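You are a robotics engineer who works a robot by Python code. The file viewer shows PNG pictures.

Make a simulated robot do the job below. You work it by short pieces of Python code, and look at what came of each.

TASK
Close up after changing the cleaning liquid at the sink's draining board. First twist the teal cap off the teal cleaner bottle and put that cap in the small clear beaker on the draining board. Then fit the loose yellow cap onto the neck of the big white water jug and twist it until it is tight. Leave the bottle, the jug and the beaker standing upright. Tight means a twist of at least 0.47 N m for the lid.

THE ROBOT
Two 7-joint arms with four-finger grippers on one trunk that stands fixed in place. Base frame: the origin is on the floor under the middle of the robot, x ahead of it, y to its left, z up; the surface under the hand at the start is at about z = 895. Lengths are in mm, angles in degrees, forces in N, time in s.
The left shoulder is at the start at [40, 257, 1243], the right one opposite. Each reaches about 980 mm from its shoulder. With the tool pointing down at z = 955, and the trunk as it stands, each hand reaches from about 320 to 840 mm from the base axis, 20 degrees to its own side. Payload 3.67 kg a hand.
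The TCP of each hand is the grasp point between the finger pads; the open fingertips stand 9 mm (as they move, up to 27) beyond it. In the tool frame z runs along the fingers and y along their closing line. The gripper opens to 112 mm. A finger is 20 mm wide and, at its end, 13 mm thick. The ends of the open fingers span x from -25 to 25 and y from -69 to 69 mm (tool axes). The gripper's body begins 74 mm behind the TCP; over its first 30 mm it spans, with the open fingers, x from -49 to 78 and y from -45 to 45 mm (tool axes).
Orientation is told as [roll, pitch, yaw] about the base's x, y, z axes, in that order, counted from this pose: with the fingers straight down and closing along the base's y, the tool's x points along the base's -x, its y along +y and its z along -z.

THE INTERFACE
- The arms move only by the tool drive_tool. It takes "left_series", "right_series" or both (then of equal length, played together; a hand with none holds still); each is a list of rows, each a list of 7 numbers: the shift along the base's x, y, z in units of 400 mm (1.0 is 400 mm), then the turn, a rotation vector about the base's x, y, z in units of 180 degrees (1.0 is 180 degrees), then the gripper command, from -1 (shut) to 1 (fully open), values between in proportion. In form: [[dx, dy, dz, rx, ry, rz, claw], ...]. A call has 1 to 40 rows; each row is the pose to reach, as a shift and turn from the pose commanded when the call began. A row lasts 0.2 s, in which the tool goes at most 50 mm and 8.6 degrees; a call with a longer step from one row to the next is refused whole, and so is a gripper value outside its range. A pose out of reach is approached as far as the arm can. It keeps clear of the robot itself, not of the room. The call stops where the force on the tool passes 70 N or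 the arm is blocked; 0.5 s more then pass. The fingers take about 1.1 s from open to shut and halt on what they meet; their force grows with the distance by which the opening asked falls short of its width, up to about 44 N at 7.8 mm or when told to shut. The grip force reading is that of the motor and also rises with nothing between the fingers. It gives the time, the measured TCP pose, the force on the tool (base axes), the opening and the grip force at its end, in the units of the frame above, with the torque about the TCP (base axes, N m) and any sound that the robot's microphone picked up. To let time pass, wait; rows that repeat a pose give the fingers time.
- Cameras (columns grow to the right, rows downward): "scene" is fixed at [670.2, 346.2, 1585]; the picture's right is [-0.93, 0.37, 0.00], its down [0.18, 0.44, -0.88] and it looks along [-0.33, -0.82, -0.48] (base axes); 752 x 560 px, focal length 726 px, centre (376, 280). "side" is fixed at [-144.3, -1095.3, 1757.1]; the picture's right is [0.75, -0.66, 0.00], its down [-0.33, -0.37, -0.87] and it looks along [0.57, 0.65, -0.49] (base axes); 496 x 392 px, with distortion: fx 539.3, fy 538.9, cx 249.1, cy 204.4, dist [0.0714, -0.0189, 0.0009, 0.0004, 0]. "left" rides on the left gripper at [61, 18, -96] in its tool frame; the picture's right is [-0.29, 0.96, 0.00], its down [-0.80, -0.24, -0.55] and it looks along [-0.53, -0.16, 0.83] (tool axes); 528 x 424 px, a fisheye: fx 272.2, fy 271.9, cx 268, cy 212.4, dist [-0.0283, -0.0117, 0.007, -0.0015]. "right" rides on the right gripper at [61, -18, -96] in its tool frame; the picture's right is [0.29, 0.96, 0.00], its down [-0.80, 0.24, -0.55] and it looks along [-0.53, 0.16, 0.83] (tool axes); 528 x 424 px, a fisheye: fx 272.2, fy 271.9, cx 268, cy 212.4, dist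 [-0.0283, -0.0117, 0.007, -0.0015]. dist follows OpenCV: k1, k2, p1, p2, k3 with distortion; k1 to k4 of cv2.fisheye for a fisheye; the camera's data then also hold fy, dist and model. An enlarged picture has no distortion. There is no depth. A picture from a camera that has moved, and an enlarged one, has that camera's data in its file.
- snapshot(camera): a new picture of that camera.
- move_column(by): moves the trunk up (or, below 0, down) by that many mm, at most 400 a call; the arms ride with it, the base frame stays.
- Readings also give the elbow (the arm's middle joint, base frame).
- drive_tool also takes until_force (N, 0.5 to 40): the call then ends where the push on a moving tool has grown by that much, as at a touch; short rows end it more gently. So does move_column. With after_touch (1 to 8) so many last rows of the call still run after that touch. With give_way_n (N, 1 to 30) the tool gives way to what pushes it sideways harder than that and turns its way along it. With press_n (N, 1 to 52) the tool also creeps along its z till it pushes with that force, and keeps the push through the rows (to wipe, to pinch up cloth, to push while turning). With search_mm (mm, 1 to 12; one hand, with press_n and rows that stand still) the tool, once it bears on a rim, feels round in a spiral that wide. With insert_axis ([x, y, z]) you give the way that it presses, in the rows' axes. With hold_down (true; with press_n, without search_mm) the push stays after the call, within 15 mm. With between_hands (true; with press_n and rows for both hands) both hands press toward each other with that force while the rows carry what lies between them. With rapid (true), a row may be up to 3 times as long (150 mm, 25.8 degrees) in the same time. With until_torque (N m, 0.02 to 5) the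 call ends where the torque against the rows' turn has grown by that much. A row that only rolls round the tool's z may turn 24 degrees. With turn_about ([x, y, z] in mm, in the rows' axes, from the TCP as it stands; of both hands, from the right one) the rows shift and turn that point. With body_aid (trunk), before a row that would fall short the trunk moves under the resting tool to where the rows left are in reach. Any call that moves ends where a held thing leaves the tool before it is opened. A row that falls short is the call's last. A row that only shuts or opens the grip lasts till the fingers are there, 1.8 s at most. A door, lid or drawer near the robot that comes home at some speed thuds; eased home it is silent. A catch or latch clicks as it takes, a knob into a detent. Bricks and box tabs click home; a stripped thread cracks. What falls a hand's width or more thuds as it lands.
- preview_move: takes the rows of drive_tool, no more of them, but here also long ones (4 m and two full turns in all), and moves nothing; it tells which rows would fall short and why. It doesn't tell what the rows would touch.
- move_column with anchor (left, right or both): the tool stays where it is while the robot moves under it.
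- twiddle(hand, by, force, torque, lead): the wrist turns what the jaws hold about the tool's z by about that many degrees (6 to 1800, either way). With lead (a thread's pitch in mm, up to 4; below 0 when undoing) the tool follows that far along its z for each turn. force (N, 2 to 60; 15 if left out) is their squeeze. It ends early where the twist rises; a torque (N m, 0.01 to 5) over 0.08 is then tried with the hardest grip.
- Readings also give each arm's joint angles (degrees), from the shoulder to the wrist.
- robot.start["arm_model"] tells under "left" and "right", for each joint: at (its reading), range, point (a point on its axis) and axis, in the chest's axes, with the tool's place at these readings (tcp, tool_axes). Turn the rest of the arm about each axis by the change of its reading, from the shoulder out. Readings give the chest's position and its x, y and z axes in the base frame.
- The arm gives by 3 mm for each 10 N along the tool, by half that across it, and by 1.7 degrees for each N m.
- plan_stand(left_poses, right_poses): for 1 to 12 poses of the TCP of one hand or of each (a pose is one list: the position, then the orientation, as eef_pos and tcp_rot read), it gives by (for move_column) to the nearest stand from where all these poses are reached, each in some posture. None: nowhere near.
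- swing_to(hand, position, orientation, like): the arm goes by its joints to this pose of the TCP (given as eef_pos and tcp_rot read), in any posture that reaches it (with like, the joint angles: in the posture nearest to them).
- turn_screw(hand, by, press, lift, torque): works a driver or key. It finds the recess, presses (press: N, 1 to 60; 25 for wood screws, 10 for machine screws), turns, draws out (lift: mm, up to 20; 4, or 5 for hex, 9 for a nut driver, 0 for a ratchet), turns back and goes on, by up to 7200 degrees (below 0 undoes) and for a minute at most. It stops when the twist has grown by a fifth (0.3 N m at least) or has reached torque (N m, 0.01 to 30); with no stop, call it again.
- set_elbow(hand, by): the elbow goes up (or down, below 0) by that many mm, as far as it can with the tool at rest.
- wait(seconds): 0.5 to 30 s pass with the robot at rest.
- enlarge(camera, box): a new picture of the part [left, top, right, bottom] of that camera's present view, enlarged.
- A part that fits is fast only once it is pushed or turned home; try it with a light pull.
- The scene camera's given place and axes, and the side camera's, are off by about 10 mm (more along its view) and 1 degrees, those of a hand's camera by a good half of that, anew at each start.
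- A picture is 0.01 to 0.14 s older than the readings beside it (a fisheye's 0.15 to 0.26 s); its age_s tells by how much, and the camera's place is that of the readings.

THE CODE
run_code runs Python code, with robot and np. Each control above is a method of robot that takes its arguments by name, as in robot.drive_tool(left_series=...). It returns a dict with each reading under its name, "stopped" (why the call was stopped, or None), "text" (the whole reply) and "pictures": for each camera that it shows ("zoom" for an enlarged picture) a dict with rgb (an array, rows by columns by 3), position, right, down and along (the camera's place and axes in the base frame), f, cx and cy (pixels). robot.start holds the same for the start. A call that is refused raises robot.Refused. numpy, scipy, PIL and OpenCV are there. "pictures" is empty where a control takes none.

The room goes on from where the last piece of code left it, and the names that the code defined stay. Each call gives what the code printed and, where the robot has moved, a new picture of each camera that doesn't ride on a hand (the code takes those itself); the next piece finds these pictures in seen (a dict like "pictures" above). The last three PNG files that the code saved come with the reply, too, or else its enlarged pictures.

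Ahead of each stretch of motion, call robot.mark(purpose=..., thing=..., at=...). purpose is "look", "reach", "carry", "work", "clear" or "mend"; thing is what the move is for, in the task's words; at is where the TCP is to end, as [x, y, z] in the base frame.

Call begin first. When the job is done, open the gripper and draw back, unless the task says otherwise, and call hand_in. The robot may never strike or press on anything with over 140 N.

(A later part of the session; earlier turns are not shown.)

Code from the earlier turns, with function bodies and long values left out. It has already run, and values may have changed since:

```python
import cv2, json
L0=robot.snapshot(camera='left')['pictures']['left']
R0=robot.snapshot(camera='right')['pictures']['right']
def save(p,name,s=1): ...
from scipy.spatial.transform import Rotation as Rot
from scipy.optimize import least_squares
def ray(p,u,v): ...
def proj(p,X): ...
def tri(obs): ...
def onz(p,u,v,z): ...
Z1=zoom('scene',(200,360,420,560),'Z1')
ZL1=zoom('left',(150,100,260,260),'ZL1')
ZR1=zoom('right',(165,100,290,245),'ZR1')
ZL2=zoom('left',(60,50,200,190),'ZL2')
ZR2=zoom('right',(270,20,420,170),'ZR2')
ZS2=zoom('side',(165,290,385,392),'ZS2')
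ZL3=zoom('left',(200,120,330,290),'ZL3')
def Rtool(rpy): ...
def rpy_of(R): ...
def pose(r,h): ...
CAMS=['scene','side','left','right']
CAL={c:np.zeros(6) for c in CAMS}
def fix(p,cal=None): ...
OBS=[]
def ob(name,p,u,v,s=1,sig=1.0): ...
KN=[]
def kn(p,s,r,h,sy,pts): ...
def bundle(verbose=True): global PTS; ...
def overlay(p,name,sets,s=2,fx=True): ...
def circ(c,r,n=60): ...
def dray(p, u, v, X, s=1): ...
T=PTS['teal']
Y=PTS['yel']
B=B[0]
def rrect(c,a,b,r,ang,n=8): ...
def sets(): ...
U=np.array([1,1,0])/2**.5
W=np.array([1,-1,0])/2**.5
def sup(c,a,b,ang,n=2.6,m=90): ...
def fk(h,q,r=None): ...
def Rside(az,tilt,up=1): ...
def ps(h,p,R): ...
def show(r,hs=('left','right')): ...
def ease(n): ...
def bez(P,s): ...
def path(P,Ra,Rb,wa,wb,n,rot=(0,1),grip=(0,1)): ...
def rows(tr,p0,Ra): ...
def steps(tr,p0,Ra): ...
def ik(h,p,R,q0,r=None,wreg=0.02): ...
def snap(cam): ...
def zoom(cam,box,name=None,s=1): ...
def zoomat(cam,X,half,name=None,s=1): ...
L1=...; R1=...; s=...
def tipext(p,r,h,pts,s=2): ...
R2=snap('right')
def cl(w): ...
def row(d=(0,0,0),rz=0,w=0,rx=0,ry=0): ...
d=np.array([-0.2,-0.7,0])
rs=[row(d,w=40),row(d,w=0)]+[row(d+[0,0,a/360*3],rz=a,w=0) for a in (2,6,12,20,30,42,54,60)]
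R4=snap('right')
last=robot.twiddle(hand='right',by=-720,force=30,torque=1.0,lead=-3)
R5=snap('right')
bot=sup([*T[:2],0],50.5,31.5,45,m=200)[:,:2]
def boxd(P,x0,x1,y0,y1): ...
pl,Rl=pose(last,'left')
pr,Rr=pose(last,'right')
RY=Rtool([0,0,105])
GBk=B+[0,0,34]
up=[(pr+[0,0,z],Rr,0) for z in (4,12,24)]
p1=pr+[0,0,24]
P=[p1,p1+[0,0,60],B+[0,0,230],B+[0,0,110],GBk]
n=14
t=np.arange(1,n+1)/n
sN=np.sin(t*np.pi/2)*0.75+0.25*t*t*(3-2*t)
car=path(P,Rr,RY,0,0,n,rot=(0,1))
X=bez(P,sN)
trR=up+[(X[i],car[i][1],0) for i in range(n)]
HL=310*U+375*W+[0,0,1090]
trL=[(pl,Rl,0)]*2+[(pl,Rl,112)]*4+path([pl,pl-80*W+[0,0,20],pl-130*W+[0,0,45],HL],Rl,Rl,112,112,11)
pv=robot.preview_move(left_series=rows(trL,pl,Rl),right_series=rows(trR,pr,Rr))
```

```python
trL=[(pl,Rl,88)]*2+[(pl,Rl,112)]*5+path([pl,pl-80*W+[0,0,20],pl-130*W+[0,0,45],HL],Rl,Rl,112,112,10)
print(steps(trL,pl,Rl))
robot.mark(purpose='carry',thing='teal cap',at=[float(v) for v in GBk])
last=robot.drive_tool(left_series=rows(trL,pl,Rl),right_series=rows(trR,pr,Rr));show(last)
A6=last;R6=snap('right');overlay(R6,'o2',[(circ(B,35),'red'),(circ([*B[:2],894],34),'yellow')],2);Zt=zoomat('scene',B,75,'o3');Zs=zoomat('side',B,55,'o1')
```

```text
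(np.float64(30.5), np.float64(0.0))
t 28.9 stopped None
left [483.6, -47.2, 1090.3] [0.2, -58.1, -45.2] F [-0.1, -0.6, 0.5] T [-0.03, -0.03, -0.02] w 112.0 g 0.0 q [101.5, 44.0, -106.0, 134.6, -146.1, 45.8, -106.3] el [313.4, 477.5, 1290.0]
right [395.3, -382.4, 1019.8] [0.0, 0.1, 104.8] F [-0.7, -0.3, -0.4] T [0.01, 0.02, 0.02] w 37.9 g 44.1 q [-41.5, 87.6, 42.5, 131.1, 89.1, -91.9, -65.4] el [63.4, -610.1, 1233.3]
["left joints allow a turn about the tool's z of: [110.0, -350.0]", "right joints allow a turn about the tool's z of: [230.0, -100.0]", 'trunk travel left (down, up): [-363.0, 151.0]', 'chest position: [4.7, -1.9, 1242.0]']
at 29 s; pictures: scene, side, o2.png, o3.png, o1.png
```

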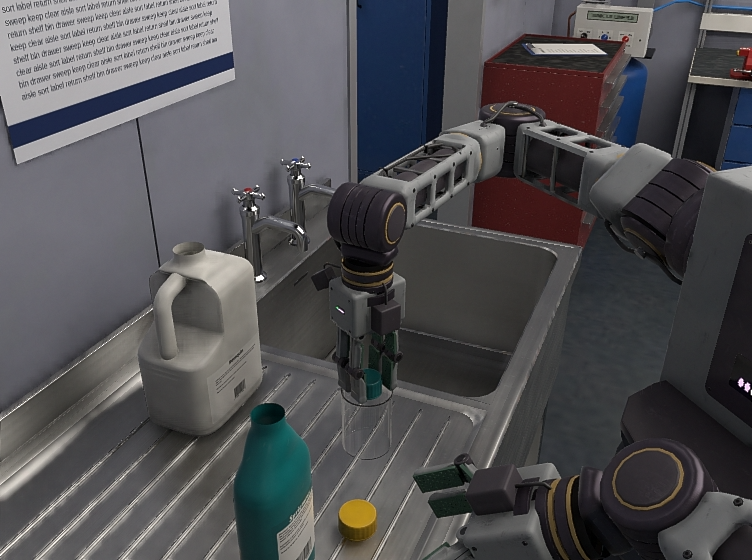

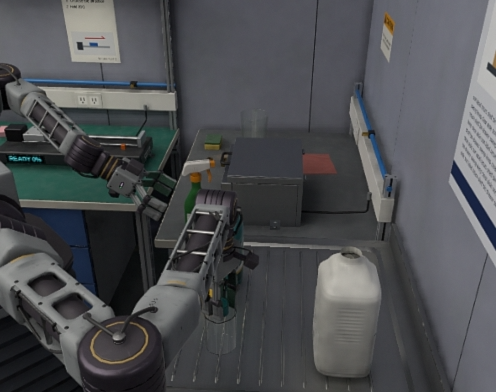

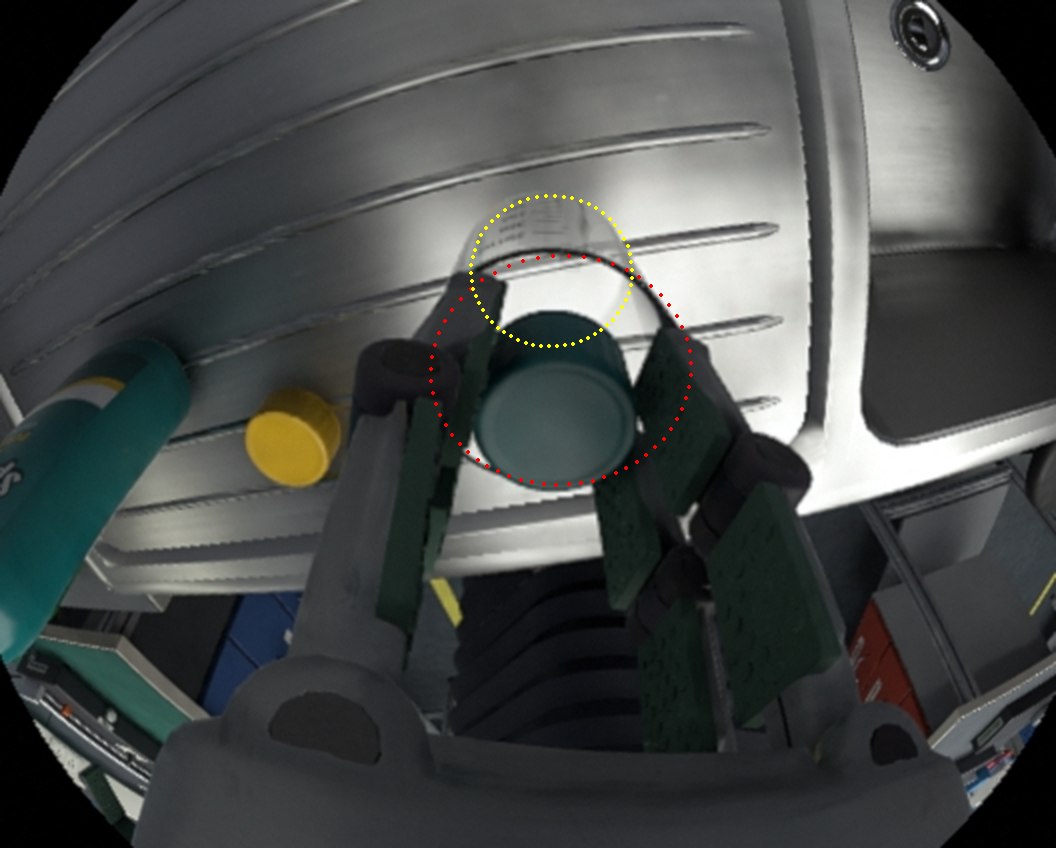

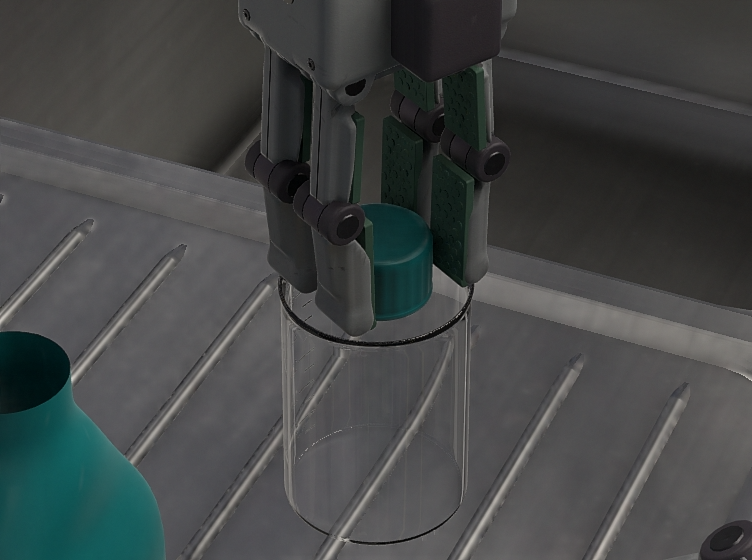

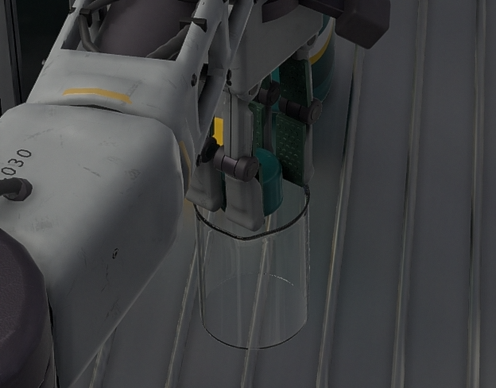

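```python
robot.mark(purpose='clear',thing='teal cap',at=[float(v) for v in last['right_eef_pos']])
last=robot.drive_tool(right_series=[row(w=46),row(w=60)]);show(last,['right'])
A7=last;R7=snap('right')
ZR7=zoom('right',(110,175,190,255),'o1',1.5);ZR8=zoom('right',(300,0,420,220),'o2',2)
Zt=zoomat('scene',B-[0,0,50],75,'o3')
```

```text
t 30.3 stopped None
right [396.2, -382.7, 1020.4] [0.2, 0.0, 104.9] F [-0.6, 0.2, -0.8] T [0.0, 0.02, -0.01] w 59.5 g 0.1 q [-41.4, 87.6, 42.6, 131.0, 89.3, -92.0, -65.5] el [64.9, -609.6, 1233.3]
["right joints allow a turn about the tool's z of: [230.0, -100.0]", 'trunk travel left (down, up): [-363.0, 151.0]', 'chest position: [4.9, -2.0, 1242.0]']
at 30 s; pictures: scene, side, o1.png, o2.png, o3.png
```

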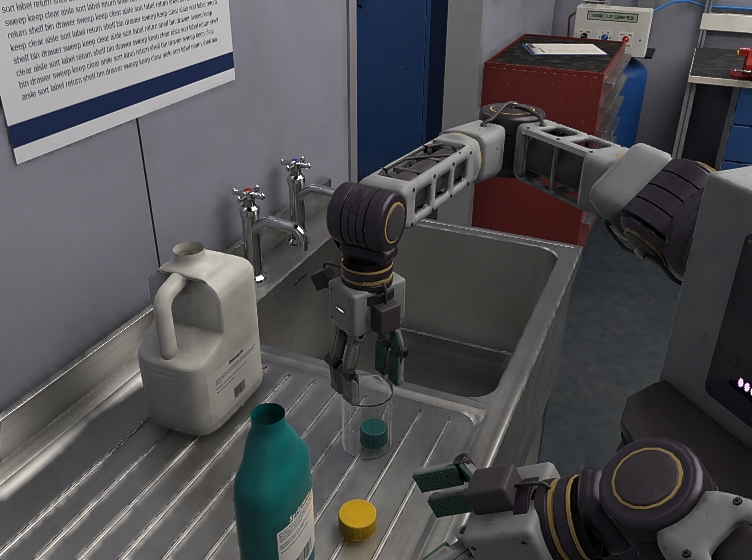

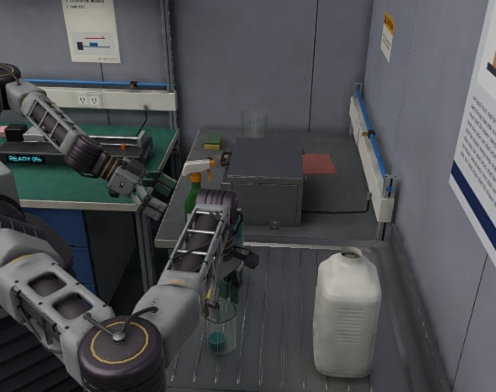

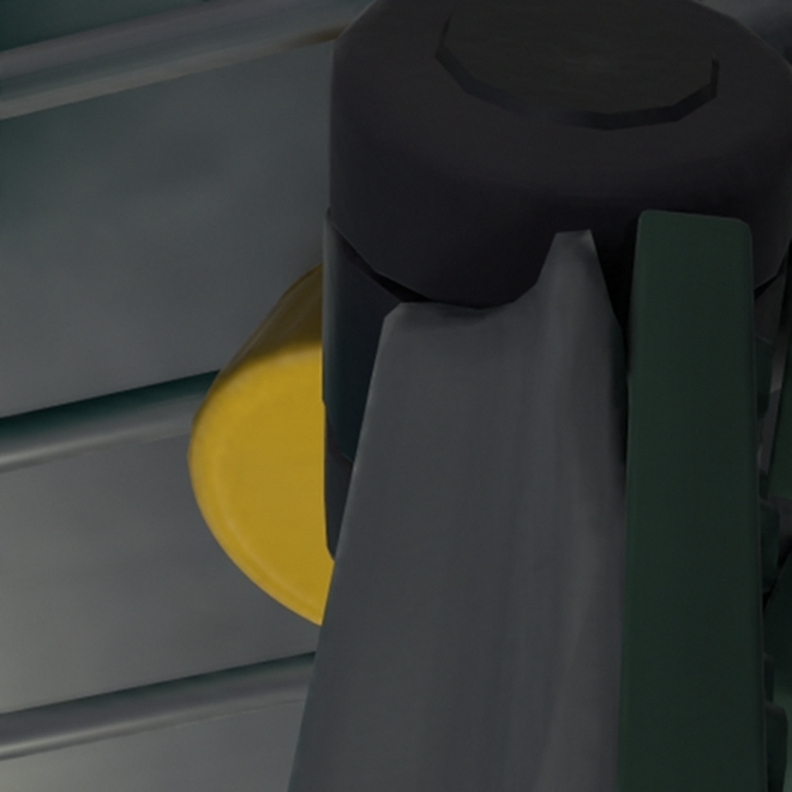

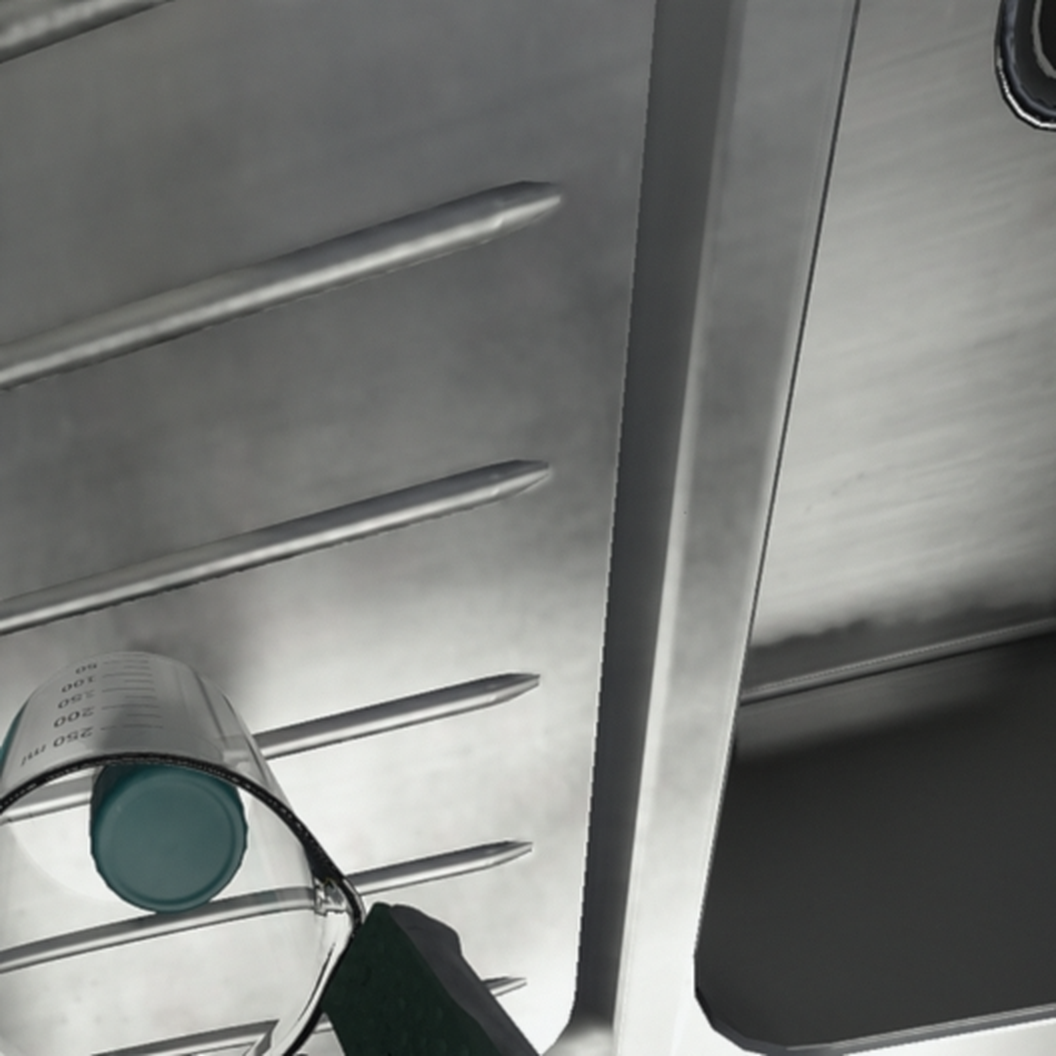

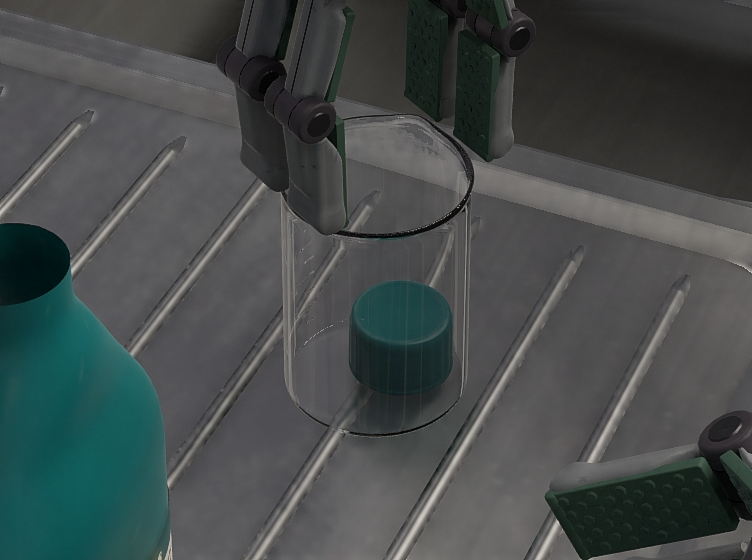

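```python
for i,(u,v) in zip((5,4,3,2,1),[(564,200),(552,469),(541,679),(532,846),(526,982)]): ob('a%d'%i,ZR8,u,v,2,1.5)
ob('teal',R1,546,342,2,1);ob('teal',R2,559,421,2,1.5);ob('yel',R1,533.5,54,2,.7);ob('yel',R2,540,43,2,.7);ob('yel',R6,289,448,2,1)
bundle()
def ymask(p):
    h=cv2.cvtColor(p['rgb'],cv2.COLOR_RGB2HSV)
    m=((h[...,0]>15)&(h[...,0]<32)&(h[...,1]>130)&(h[...,2]>35)).astype(np.uint8)
    cs,_=cv2.findContours(m,cv2.RETR_EXTERNAL,cv2.CHAIN_APPROX_NONE);return max(cs,key=cv2.contourArea)[:,0].astype(float)
ang=np.linspace(0,2*np.pi,24,endpoint=False);DD=np.stack([np.cos(ang),np.sin(ang)],1)
def capmodel(c,r,h,R=np.eye(3)):
    return np.vstack([circ([0,0,0],r-2),circ([0,0,-2],r),circ([0,0,-h],r-.3)])@R.T+c
def fitcap(pics,c0,r=None,h=None):
    sp=[(fix(p),(ymask(p)@DD.T).max(0)+.5) for p in pics]
    def f(x): return np.concatenate([((proj(q,capmodel(x[:3],r or x[3],h or x[4]))@DD.T).max(0)-s_)*np.linalg.norm(q['position']-x[:3])/q['f'] for q,s_ in sp])
    s=least_squares(f,np.r_[c0,23.5,24],loss='soft_l1');return s.x.round(1),[round(float(np.sqrt(np.mean(a**2))),1) for a in s.fun.reshape(len(pics),-1)]
print(fitcap([ZR2,R1,R2,R4,R6,L1,Z1,ZL1],Y))
print(fitcap([ZR2,R1,R2,R4,R6,Z1],Y))
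```

```text
scene [ -4.77  -2.23 -10.64  -0.51  -0.13  -0.39]
side [ 0.14 -4.    4.08 -0.16 -0.09 -0.28]
left [-3.84  5.2  21.85 -0.49 -0.63  0.14]
right [-6.37 -7.7   0.91 -0.15 -0.04  0.14]
[ 24.6    5.05  56.42   8.2  891.19] rms 0.6196416691630208
[('yelright', np.float64(2.7)), ('priorleft', np.float64(4.0)), ('priorright', np.float64(-2.3))]
a1 [ 258.8 -394.4  891.1] [0.6 0.6 1.4]
a10 [ 545.6 -680.5  891.3] [0.9 0.9 1.7]
a2 [ 290.9 -426.5  891.2] [0.6 0.6 1.4]
a3 [ 322.8 -458.4  891.2] [0.6 0.5 1.5]
a4 [ 354.6 -490.2  891.2] [0.6 0.6 1.5]
a5 [ 386.4 -521.8  891.3] [0.5 0.6 1.5]
a6 [ 418.2 -553.4  891.2] [0.6 0.7 1.5]
a7 [ 450.  -585.2  891.2] [0.7 0.9 1.5]
a8 [ 481.7 -616.8  891.3] [0.6 0.7 1.5]
a9 [ 514.2 -648.6  891. ] [0.8 0.8 1.7]
b1 [601.9 -51.4 891. ] [1.1 0.8 1.7]
b4 [ 697.7 -147.1  891. ] [1.2 0.9 1.7]
b5 [ 729.6 -179.2  891. ] [1.3 1.  1.7]
b6 [ 762.1 -211.2  891.2] [1.3 1.  1.7]
b7 [ 793.4 -243.1  891.2] [1.4 1.1 1.7]
b8 [ 825.1 -275.1  891.4] [1.4 1.1 1.7]
neck [ 585.8 -562.9 1149.6] [0.6 0.5 1.3]
screw [866.9 -60.5 854.9] [2.3 1.2 2.6]
teal [ 566.1 -213.2 1144.9] [0.4 0.4 1.1]
yel [ 461.4 -248.   914.8] [0.4 0.4 1.4]
(array([ 461.4, -248.1,  918.4,   22.5,   29.8]), [1.9, 0.8, 0.7, 1.8, 2.7, 2.1, 3.3, 0.9])
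(array([ 461.7, -247.8,  917.7,   22.4,   31. ]), [2.2, 1.0, 0.8, 1.6, 2.7, 2.6])
at 30 s; pictures: none, as the robot has not moved
```

```python
Y=np.array([461.4,-248,915.3]);N=PTS['neck'].copy()
pr,Rr=pose(last,'right')
RY=Rtool([0,0,102]);PY=Y+[0,0,42]
trR=path([pr,pr+[0,0,40],PY+[-10,-22,150],PY+[0,0,55],PY],Rr,RY,60,60,11)
print(steps(trR,pr,Rr));print(np.array([[*t[0],np.linalg.norm((t[0]-B)[:2])] for t in trR]).round())
pv=robot.preview_move(right_series=rows(trR+[(Y+[0,0,10],RY,60)],pr,Rr));print(pv['text'])
if pv['text'].startswith('every') and all(t[0][2]>1019 or np.linalg.norm((t[0]-B)[:2])>105 for t in trR):
    robot.mark(purpose='reach',thing='yellow cap',at=[float(v) for v in Y+[0,0,10]])
    last=robot.drive_tool(right_series=rows(trR,pr,Rr));show(last,['right']);print(PY)
    A8=last;R8=snap('right');ZR9=zoomat('right',Y,55)
    overlay(ZR9,'o1',[(capmodel(Y,23.5,24),'red')],2);overlay(R8,'o2',[],2)
```

```text
(np.float64(33.2), np.float64(0.3))
[[ 397. -382. 1025.    2.]
 [ 399. -378. 1035.    5.]
 [ 405. -365. 1047.   19.]
 [ 416. -342. 1058.   44.]
 [ 430. -313. 1061.   77.]
 [ 444. -285. 1050.  108.]
 [ 454. -265. 1027.  131.]
 [ 459. -254. 1001.  143.]
 [ 461. -249.  979.  148.]
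 [ 461. -248.  964.  149.]
 [ 461. -248.  957.  149.]]
every row is in reach
t 33.0 stopped None
right [460.9, -247.4, 957.4] [0.0, -0.1, 102.1] F [0.5, -0.3, 0.9] T [0.01, 0.03, -0.01] w 59.5 g 0.1 q [-50.3, 127.5, 36.5, 122.5, 100.2, -61.5, -45.7] el [231.7, -523.7, 1365.7]
["right joints allow a turn about the tool's z of: [220.0, -120.0]", 'trunk travel left (down, up): [-363.0, 151.0]', 'chest position: [4.7, 0.3, 1240.0]']
[ 461.4 -248.   957.3]
at 33 s; pictures: scene, side, o1.png, o2.png
```

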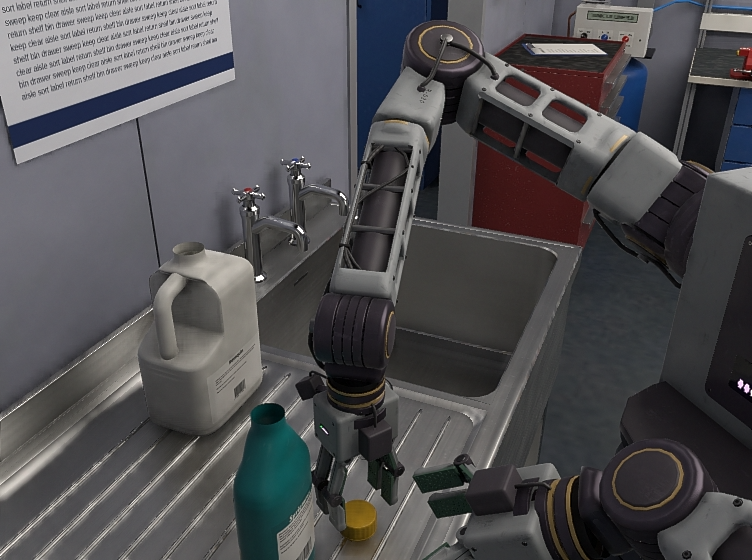

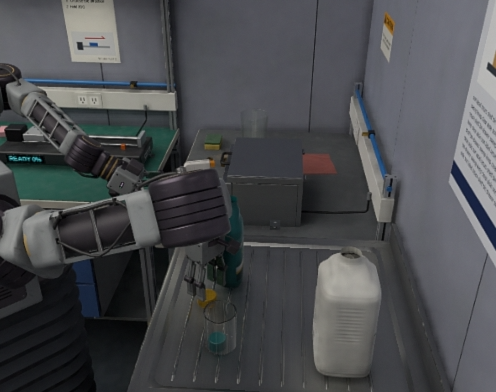

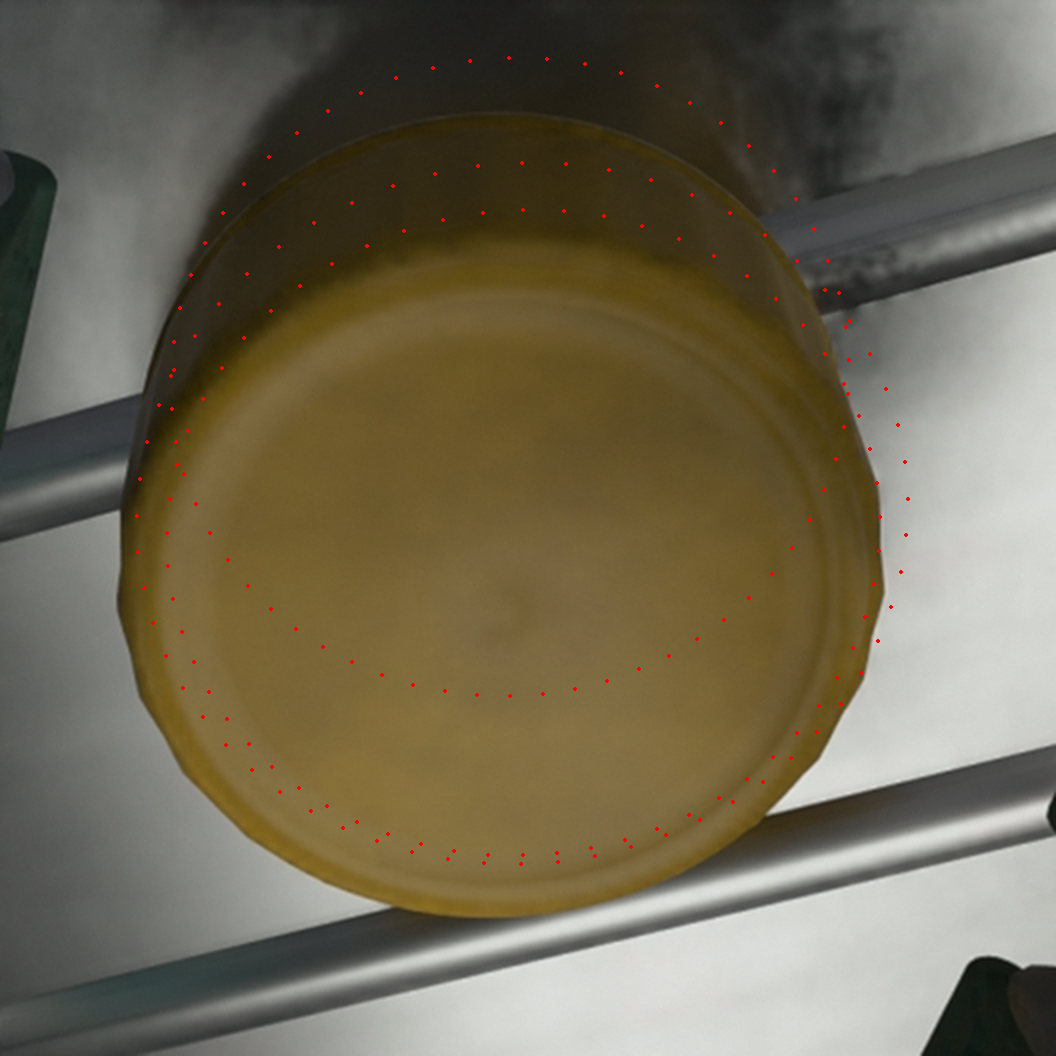

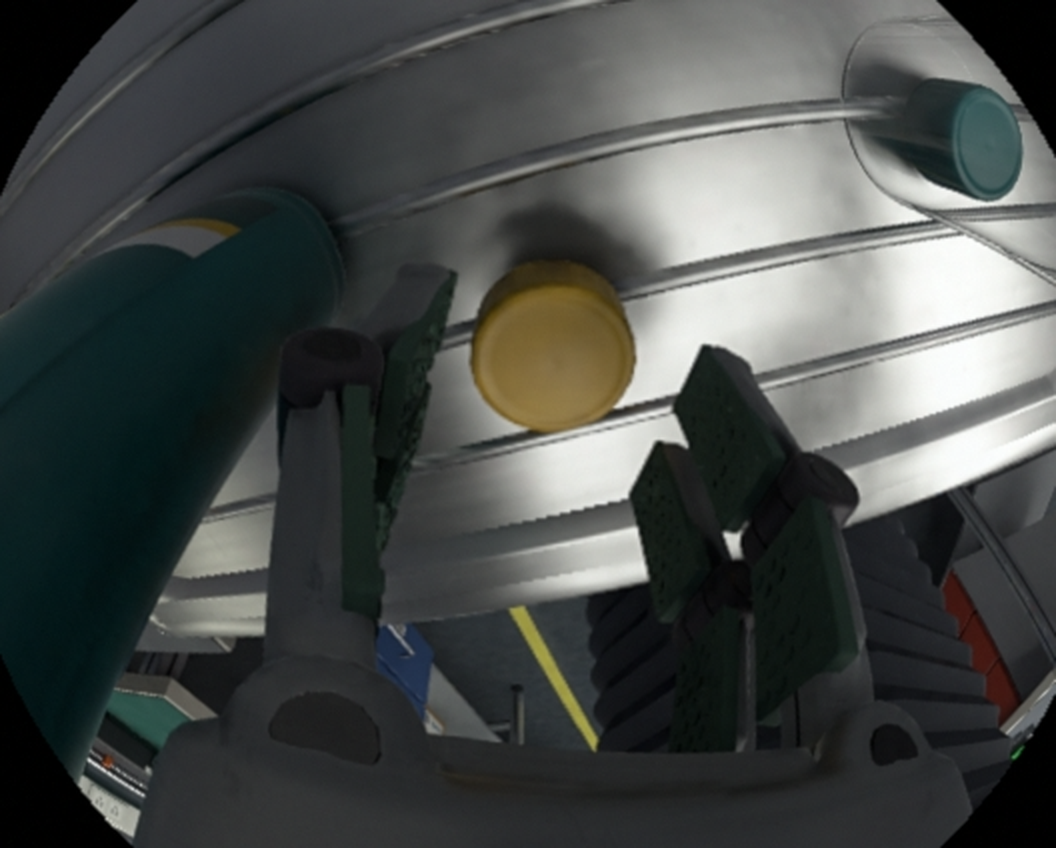

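```python
ZC9=zoomat('scene',Y+[0,0,20],50)
t,R=pose(last,'right')
tips=[t+R@np.array([x,y,24]) for x in(-24.6,-5,5,24.6) for y in(-30,30)]
Y2,e=tri([(fix(ZR9),252.3,303.8),(fix(Z1),509,426)]);print(Y2,e)
print(tri([(fix(ZR9),252.3,303.8),(fix(Z1),509,426),(fix(ZS2),94.3,128.3)]))
for z in (914,917,920): print(onz(fix(ZR9),252.3,303.8,z))
overlay(ZC9,'o1',[(capmodel(Y2,23.5,24),'red'),(tips,'cyan')],2)
overlay(ZR9,'o2',[(capmodel(Y2,23.5,24),'red'),(tips,'cyan')],2)
overlay(L1,'o3',[(capmodel(Y2,23.5,24),'red')],2)
```

```text
[ 461.3 -245.6  917.8] [0.1, 0.1]
(array([ 461.1, -246.3,  916.6]), [1.0, 0.4, 1.0])
[ 460.30137497 -243.99453777  914.        ]
[ 461.16736656 -245.30854527  917.        ]
[ 462.03335815 -246.62255277  920.        ]
at 33 s; pictures: o1.png, o2.png, o3.png
```

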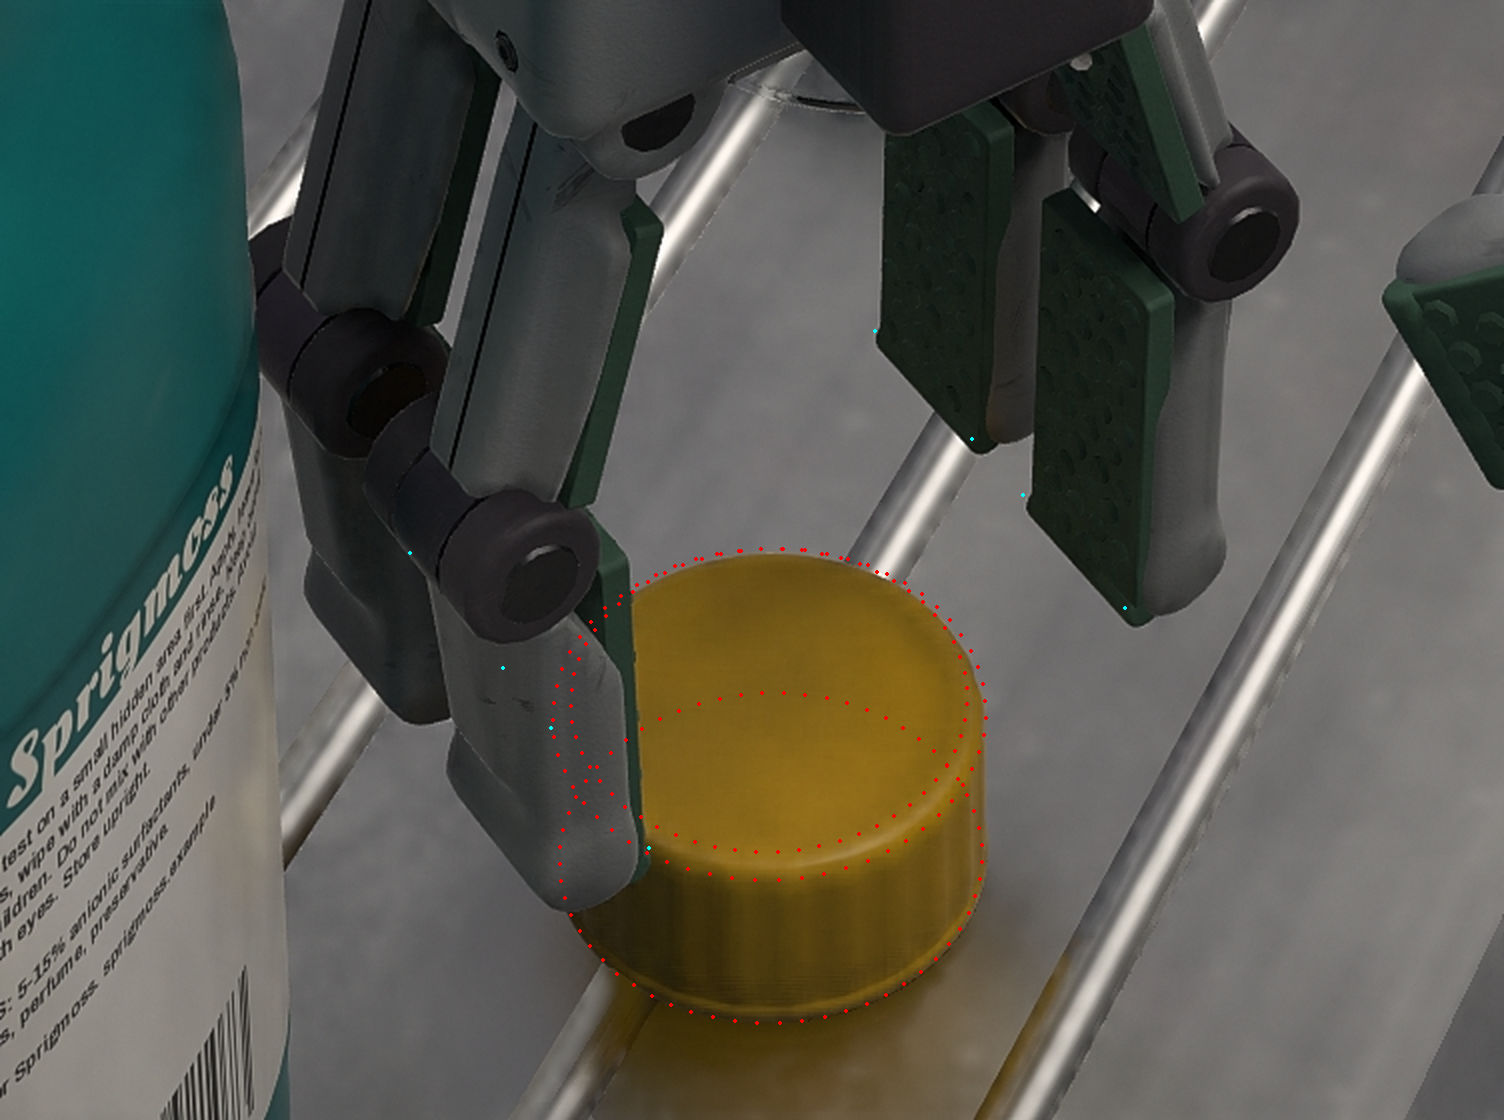

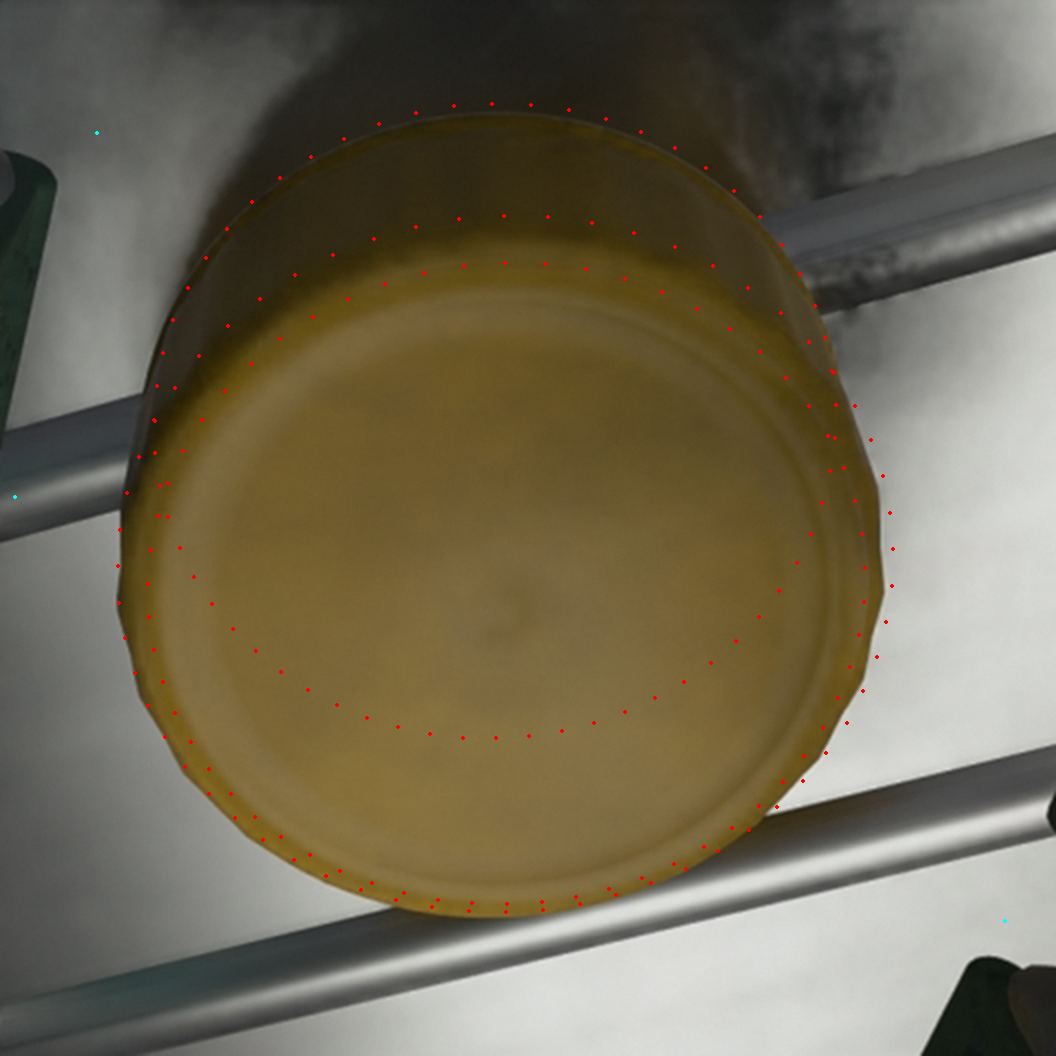

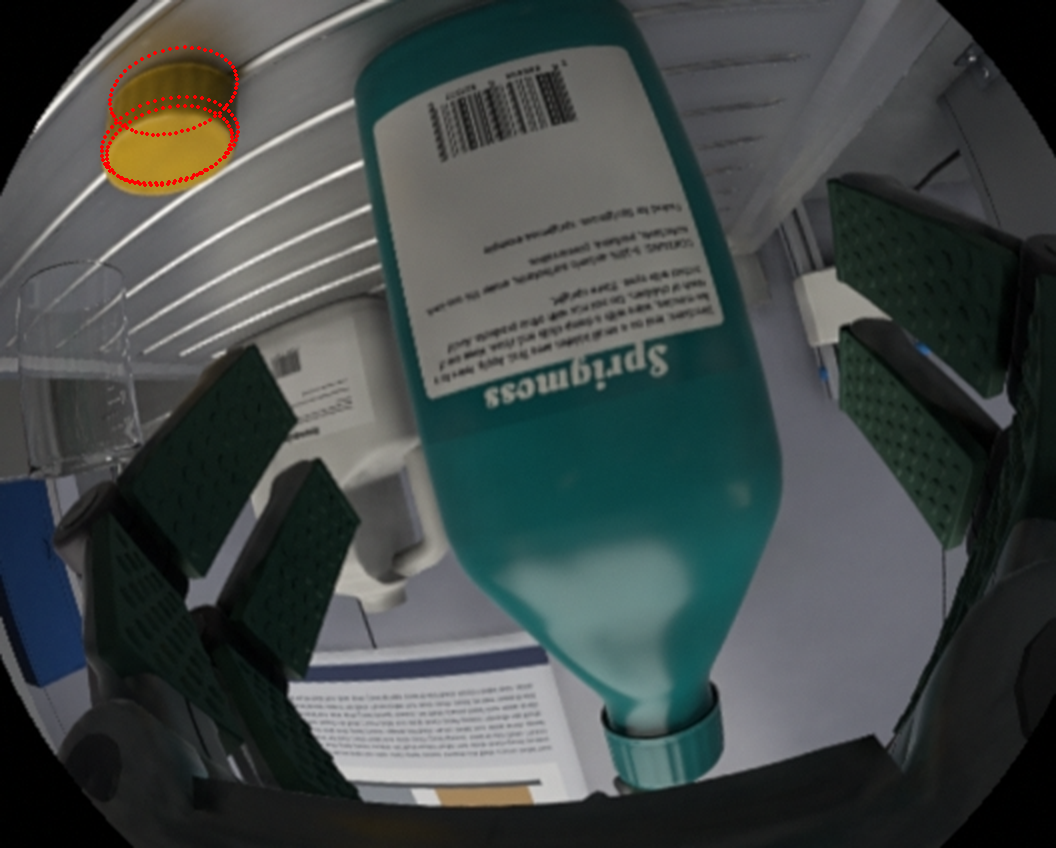

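```python
ZF1=zoom('right',(135,125,275,325),'o1',2);ZF2=zoom('right',(300,160,440,340),'o2',2)
```

```text
at 33 s; pictures: o1.png, o2.png
```

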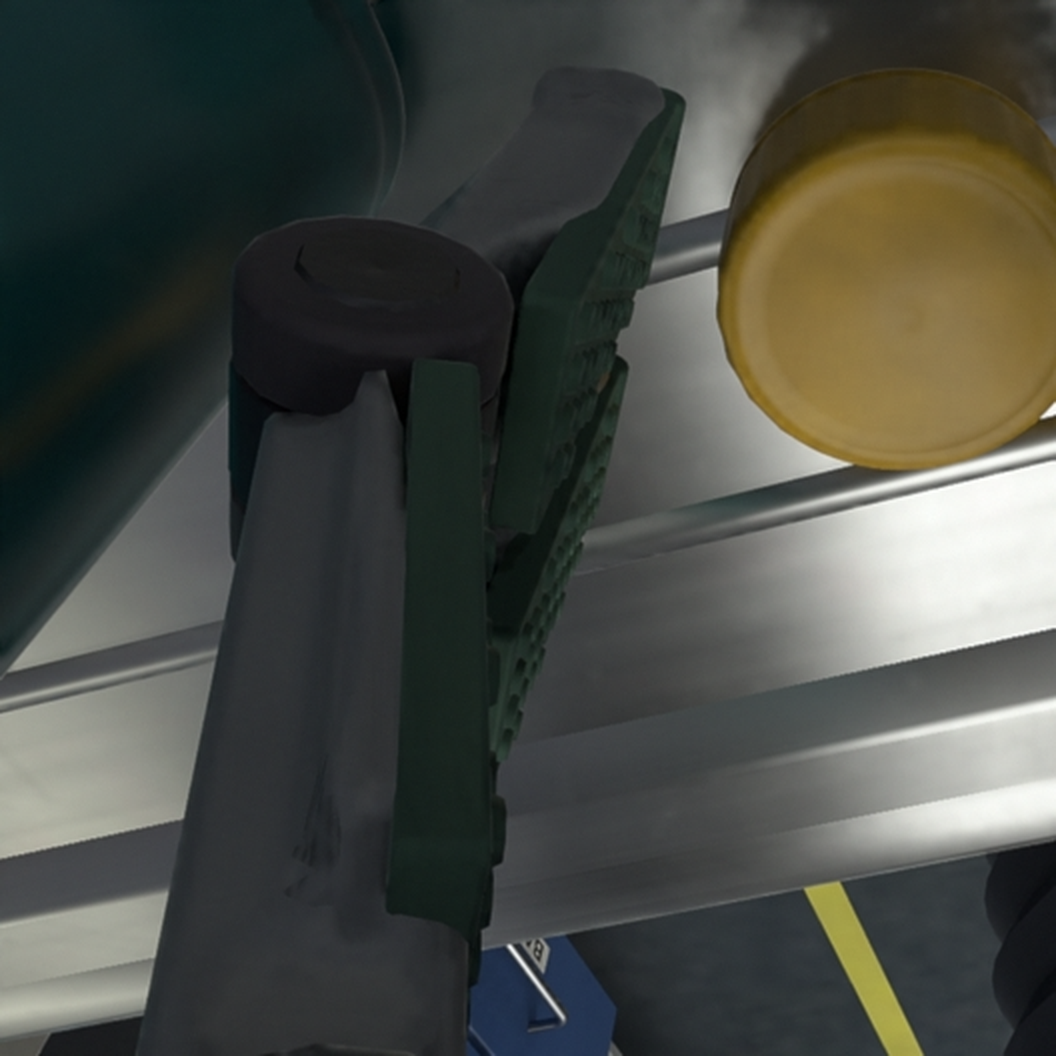

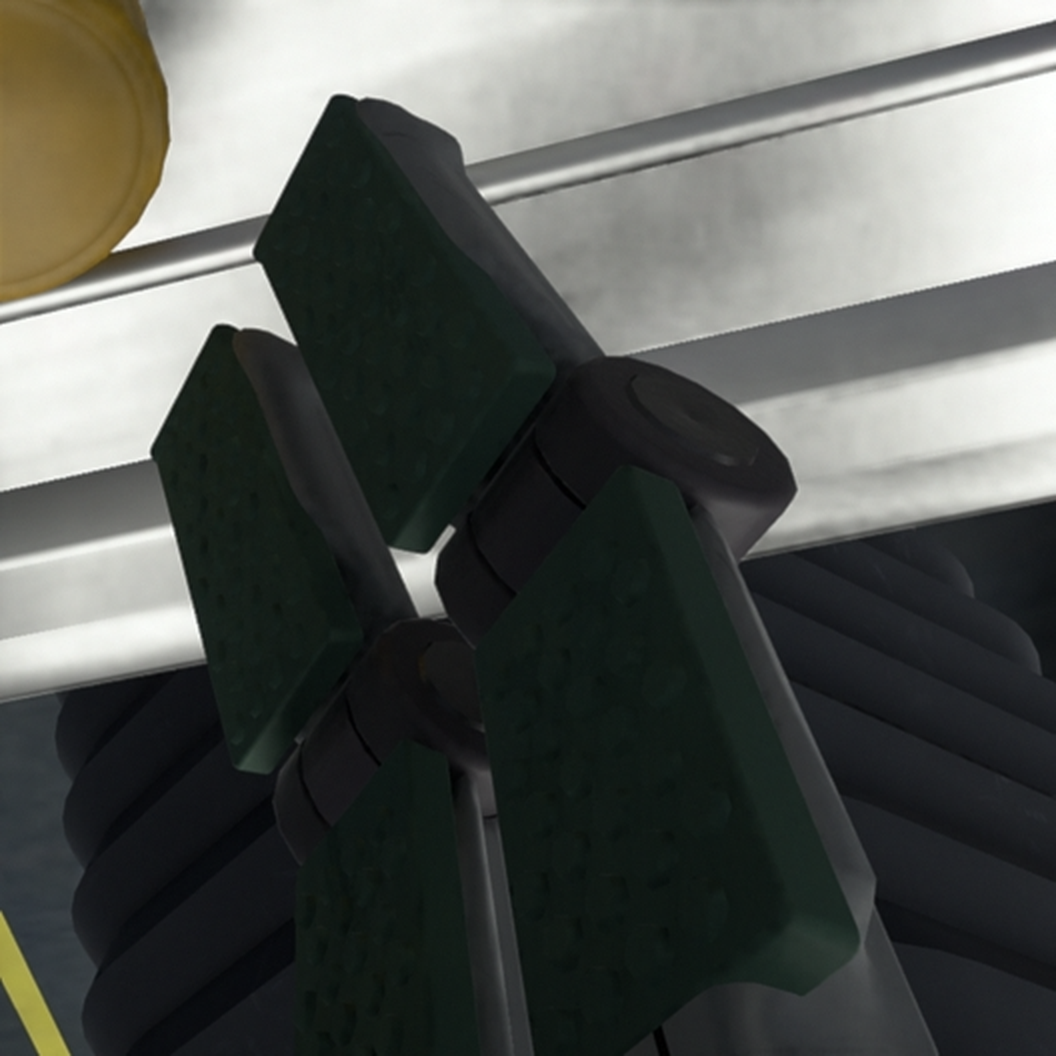

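```python
for p in (L0,ZL1,ZL2,ZL3): p['shot']='L0'
for p in (R0,ZR1,ZR2): p['shot']='R0'
R1['shot']='R1';R2['shot']='R2';R6['shot']='R6';ZR8['shot']='R7';L1['shot']='L1'
for p in (ZR9,ZF1,ZF2,R8): p['shot']='R8'
KN2=[(*k,'w112',111.8,('L0' if k[3][1]>-100 else 'R0')) for k in KN]
def kn2(p,s,r,h,sy,pts,key,shot):
    t,R=pose(r,h)
    for ix,(u,v) in pts.items(): KN2.append((p,(u+.5)/s-.5,(v+.5)/s-.5,t,R,ix,sy,key,r[h+'_width'],shot))
kn2(ZF2,2,A8,'right',1,{2:(334,95),1:(253,254),-1:(216,325),-2:(150,453)},'w60','R8')
kn2(ZF1,2,A8,'right',-1,{2:(686,98),-1:(629,364)},'w60','R8')
kn2(ZC9,2,A8,'right',1,{2:(877,341),1:(975,450),-1:(1028,508),-2:(1130,621)},'w60','R8')
ob('yel',ZR9,503,610,2,2);ob('yel',L1,170,152,2,1)
EXT={'w112':(8.5,1),'w60':(24.5,2),'w47':(25.7,1.5)}
def bundle2(showp=('teal','yel','neck')):
    global PTS,NUI
    names=sorted({o[0] for o in OBS if sum(q[0]==o[0] for q in OBS)>1})
    shots=sorted({o[1]['shot'] for o in OBS if 'shot' in o[1]}|{k[-1] for k in KN2});ek=list(EXT)
    X0=[tri([(fix(o[1]),o[2],o[3]) for o in OBS if o[0]==n])[0] for n in names]
    i0=28+len(ek);i1=i0+6*len(shots)
    def res(x):
        cal={c:x[6*i:6*i+6] for i,c in enumerate(CAMS)}
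        xo,xi,dy,zb=x[24:28];ex=dict(zip(ek,x[28:i0]));nu=dict(zip(shots,x[i0:i1].reshape(-1,6)));P=dict(zip(names,x[i1:].reshape(-1,3)))
        r=[];cache={}
        def F(p,n=True):
            if (id(p),n) not in cache:
                q=fix(p,cal)
                if n and 'shot' in p:
                    e=nu[p['shot']];M=Rot.from_rotvec(np.radians(e[3:])).as_matrix();q['position']=q['position']+e[:3]
                    for a in('right','down','along'): q[a]=M@q[a]
                cache[(id(p),n)]=q
            return cache[(id(p),n)]
        for n,p,u,v,sg in OBS:
            if n in P: r+=list((proj(F(p),P[n])[0]-[u,v])/sg/.7)
        for p,u,v,t,R,ix,sy,key,w,sh in KN2:
            X=t+R@np.array([np.sign(ix)*(xo if abs(ix)==2 else xi),sy*(w/2+dy),ex[key]])
            if p['cam'] in('scene','side'): X=X+nu[sh][:3]
            sg=max(1,0.4*p['f']/np.linalg.norm(X-p['position']))
            r+=list((proj(F(p,False),X)[0]-[u,v])/sg)
        r+=[(P[n][2]-zb)/.7 for n in names if n[0] in 'ab' and n[1].isdigit()]
        for c in CAMS: r+=list(cal[c]/np.array([7,7,14,.6,.6,.6]))
        for s_ in shots: r+=list(nu[s_]/np.array([.7,.7,.7,.17,.17,.17]))
        r+=[(xo-24.6)/.4,(xi-5.1)/.4,dy/.5,(zb-893)/3]+[(ex[k]-EXT[k][0])/EXT[k][1] for k in ek]
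        return np.array(r)
    x0=np.r_[np.concatenate([CAL[c] for c in CAMS]),24.6,5,0,893,[EXT[k][0] for k in ek],np.zeros(6*len(shots)),np.ravel(X0)]
    s=least_squares(res,x0,max_nfev=8,x_scale='jac');x=s.x
    for i,c in enumerate(CAMS): CAL[c]=x[6*i:6*i+6];print(c,CAL[c].round(2))
    PTS=dict(zip(names,x[i1:].reshape(-1,3)));NUI=dict(zip(shots,x[i0:i1].reshape(-1,6)))
    print(x[24:i0].round(2),'rms',np.sqrt(np.mean(s.fun**2)),abs(s.fun).max())
    for k in shots: print(k,NUI[k].round(2))
    for n in showp: print(n,PTS[n].round(1))
bundle2()
```

```text
scene [-3.35  0.28 -6.37 -0.31 -0.24 -0.37]
side [ 2.3  -3.82  9.43 -0.12 -0.2  -0.33]
left [-3.74  4.77 22.65 -0.61 -0.66  0.14]
right [-5.08 -8.24  0.34 -0.12 -0.08  0.13]
[2.459e+01 5.070e+00 1.700e-01 8.940e+02 8.460e+00 2.163e+01 2.570e+01] rms 0.7735357694700887 4.109122225019462
L0 [-0.06 -0.53 -0.81 -0.14  0.08  0.05]
L1 [-0.56 -0.02  0.03 -0.01  0.06 -0.09]
R0 [-0.05  0.08  0.31  0.   -0.19 -0.03]
R1 [ 0.41 -0.54  0.21 -0.01 -0.   -0.09]
R2 [ 0.92 -0.37  0.81 -0.09 -0.07 -0.03]
R6 [-0.74  0.99  0.86  0.37  0.13  0.17]
R7 [ 0.13  0.51 -0.14  0.13 -0.03  0.05]
R8 [-0.12 -0.15 -1.36 -0.19 -0.07  0.03]
teal [ 565.3 -213.1 1145.8]
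yel [ 461.3 -248.1  917.8]
neck [ 585.4 -562.2 1150.9]
at 33 s; pictures: none, as the robot has not moved
```

```python
pr,Rr=pose(last,'right');GY=np.array([461.2,-246.7,926.5]);d=GY-pr
robot.mark(purpose='reach',thing='yellow cap',at=[float(v) for v in GY])
last=robot.drive_tool(right_series=[row(d*f,w=60) for f in (.2,.55,.85,1)]+[row(d,w=50),row(d,w=44),row(d,w=0)]);show(last,['right'])
A9=last;R9=snap('right');ZR10=zoom('right',(215,140,345,270));ZC10=zoomat('scene',Y+[0,0,20],50)
t,R=pose(last,'right')
overlay(ZR10,'o1',[(capmodel(np.r_[t[:2],917.7],23.2,23),'red')],2);overlay(ZC10,'o2',[(capmodel(np.r_[t[:2],917.7],23.2,23),'red')],1.5)
```

```text
t 35.8 stopped None
right [460.1, -246.2, 925.5] [0.0, -0.1, 102.1] F [-0.1, -0.2, 0.3] T [-0.01, -0.04, 0.01] w 45.9 g 41.4 q [-54.0, 129.4, 35.5, 121.3, 97.6, -57.8, -44.3] el [247.5, -515.6, 1359.1]
["right joints allow a turn about the tool's z of: [220.0, -120.0]", 'trunk travel left (down, up): [-363.0, 151.0]', 'chest position: [4.7, 0.1, 1240.0]']
at 36 s; pictures: scene, side, o1.png, o2.png
```

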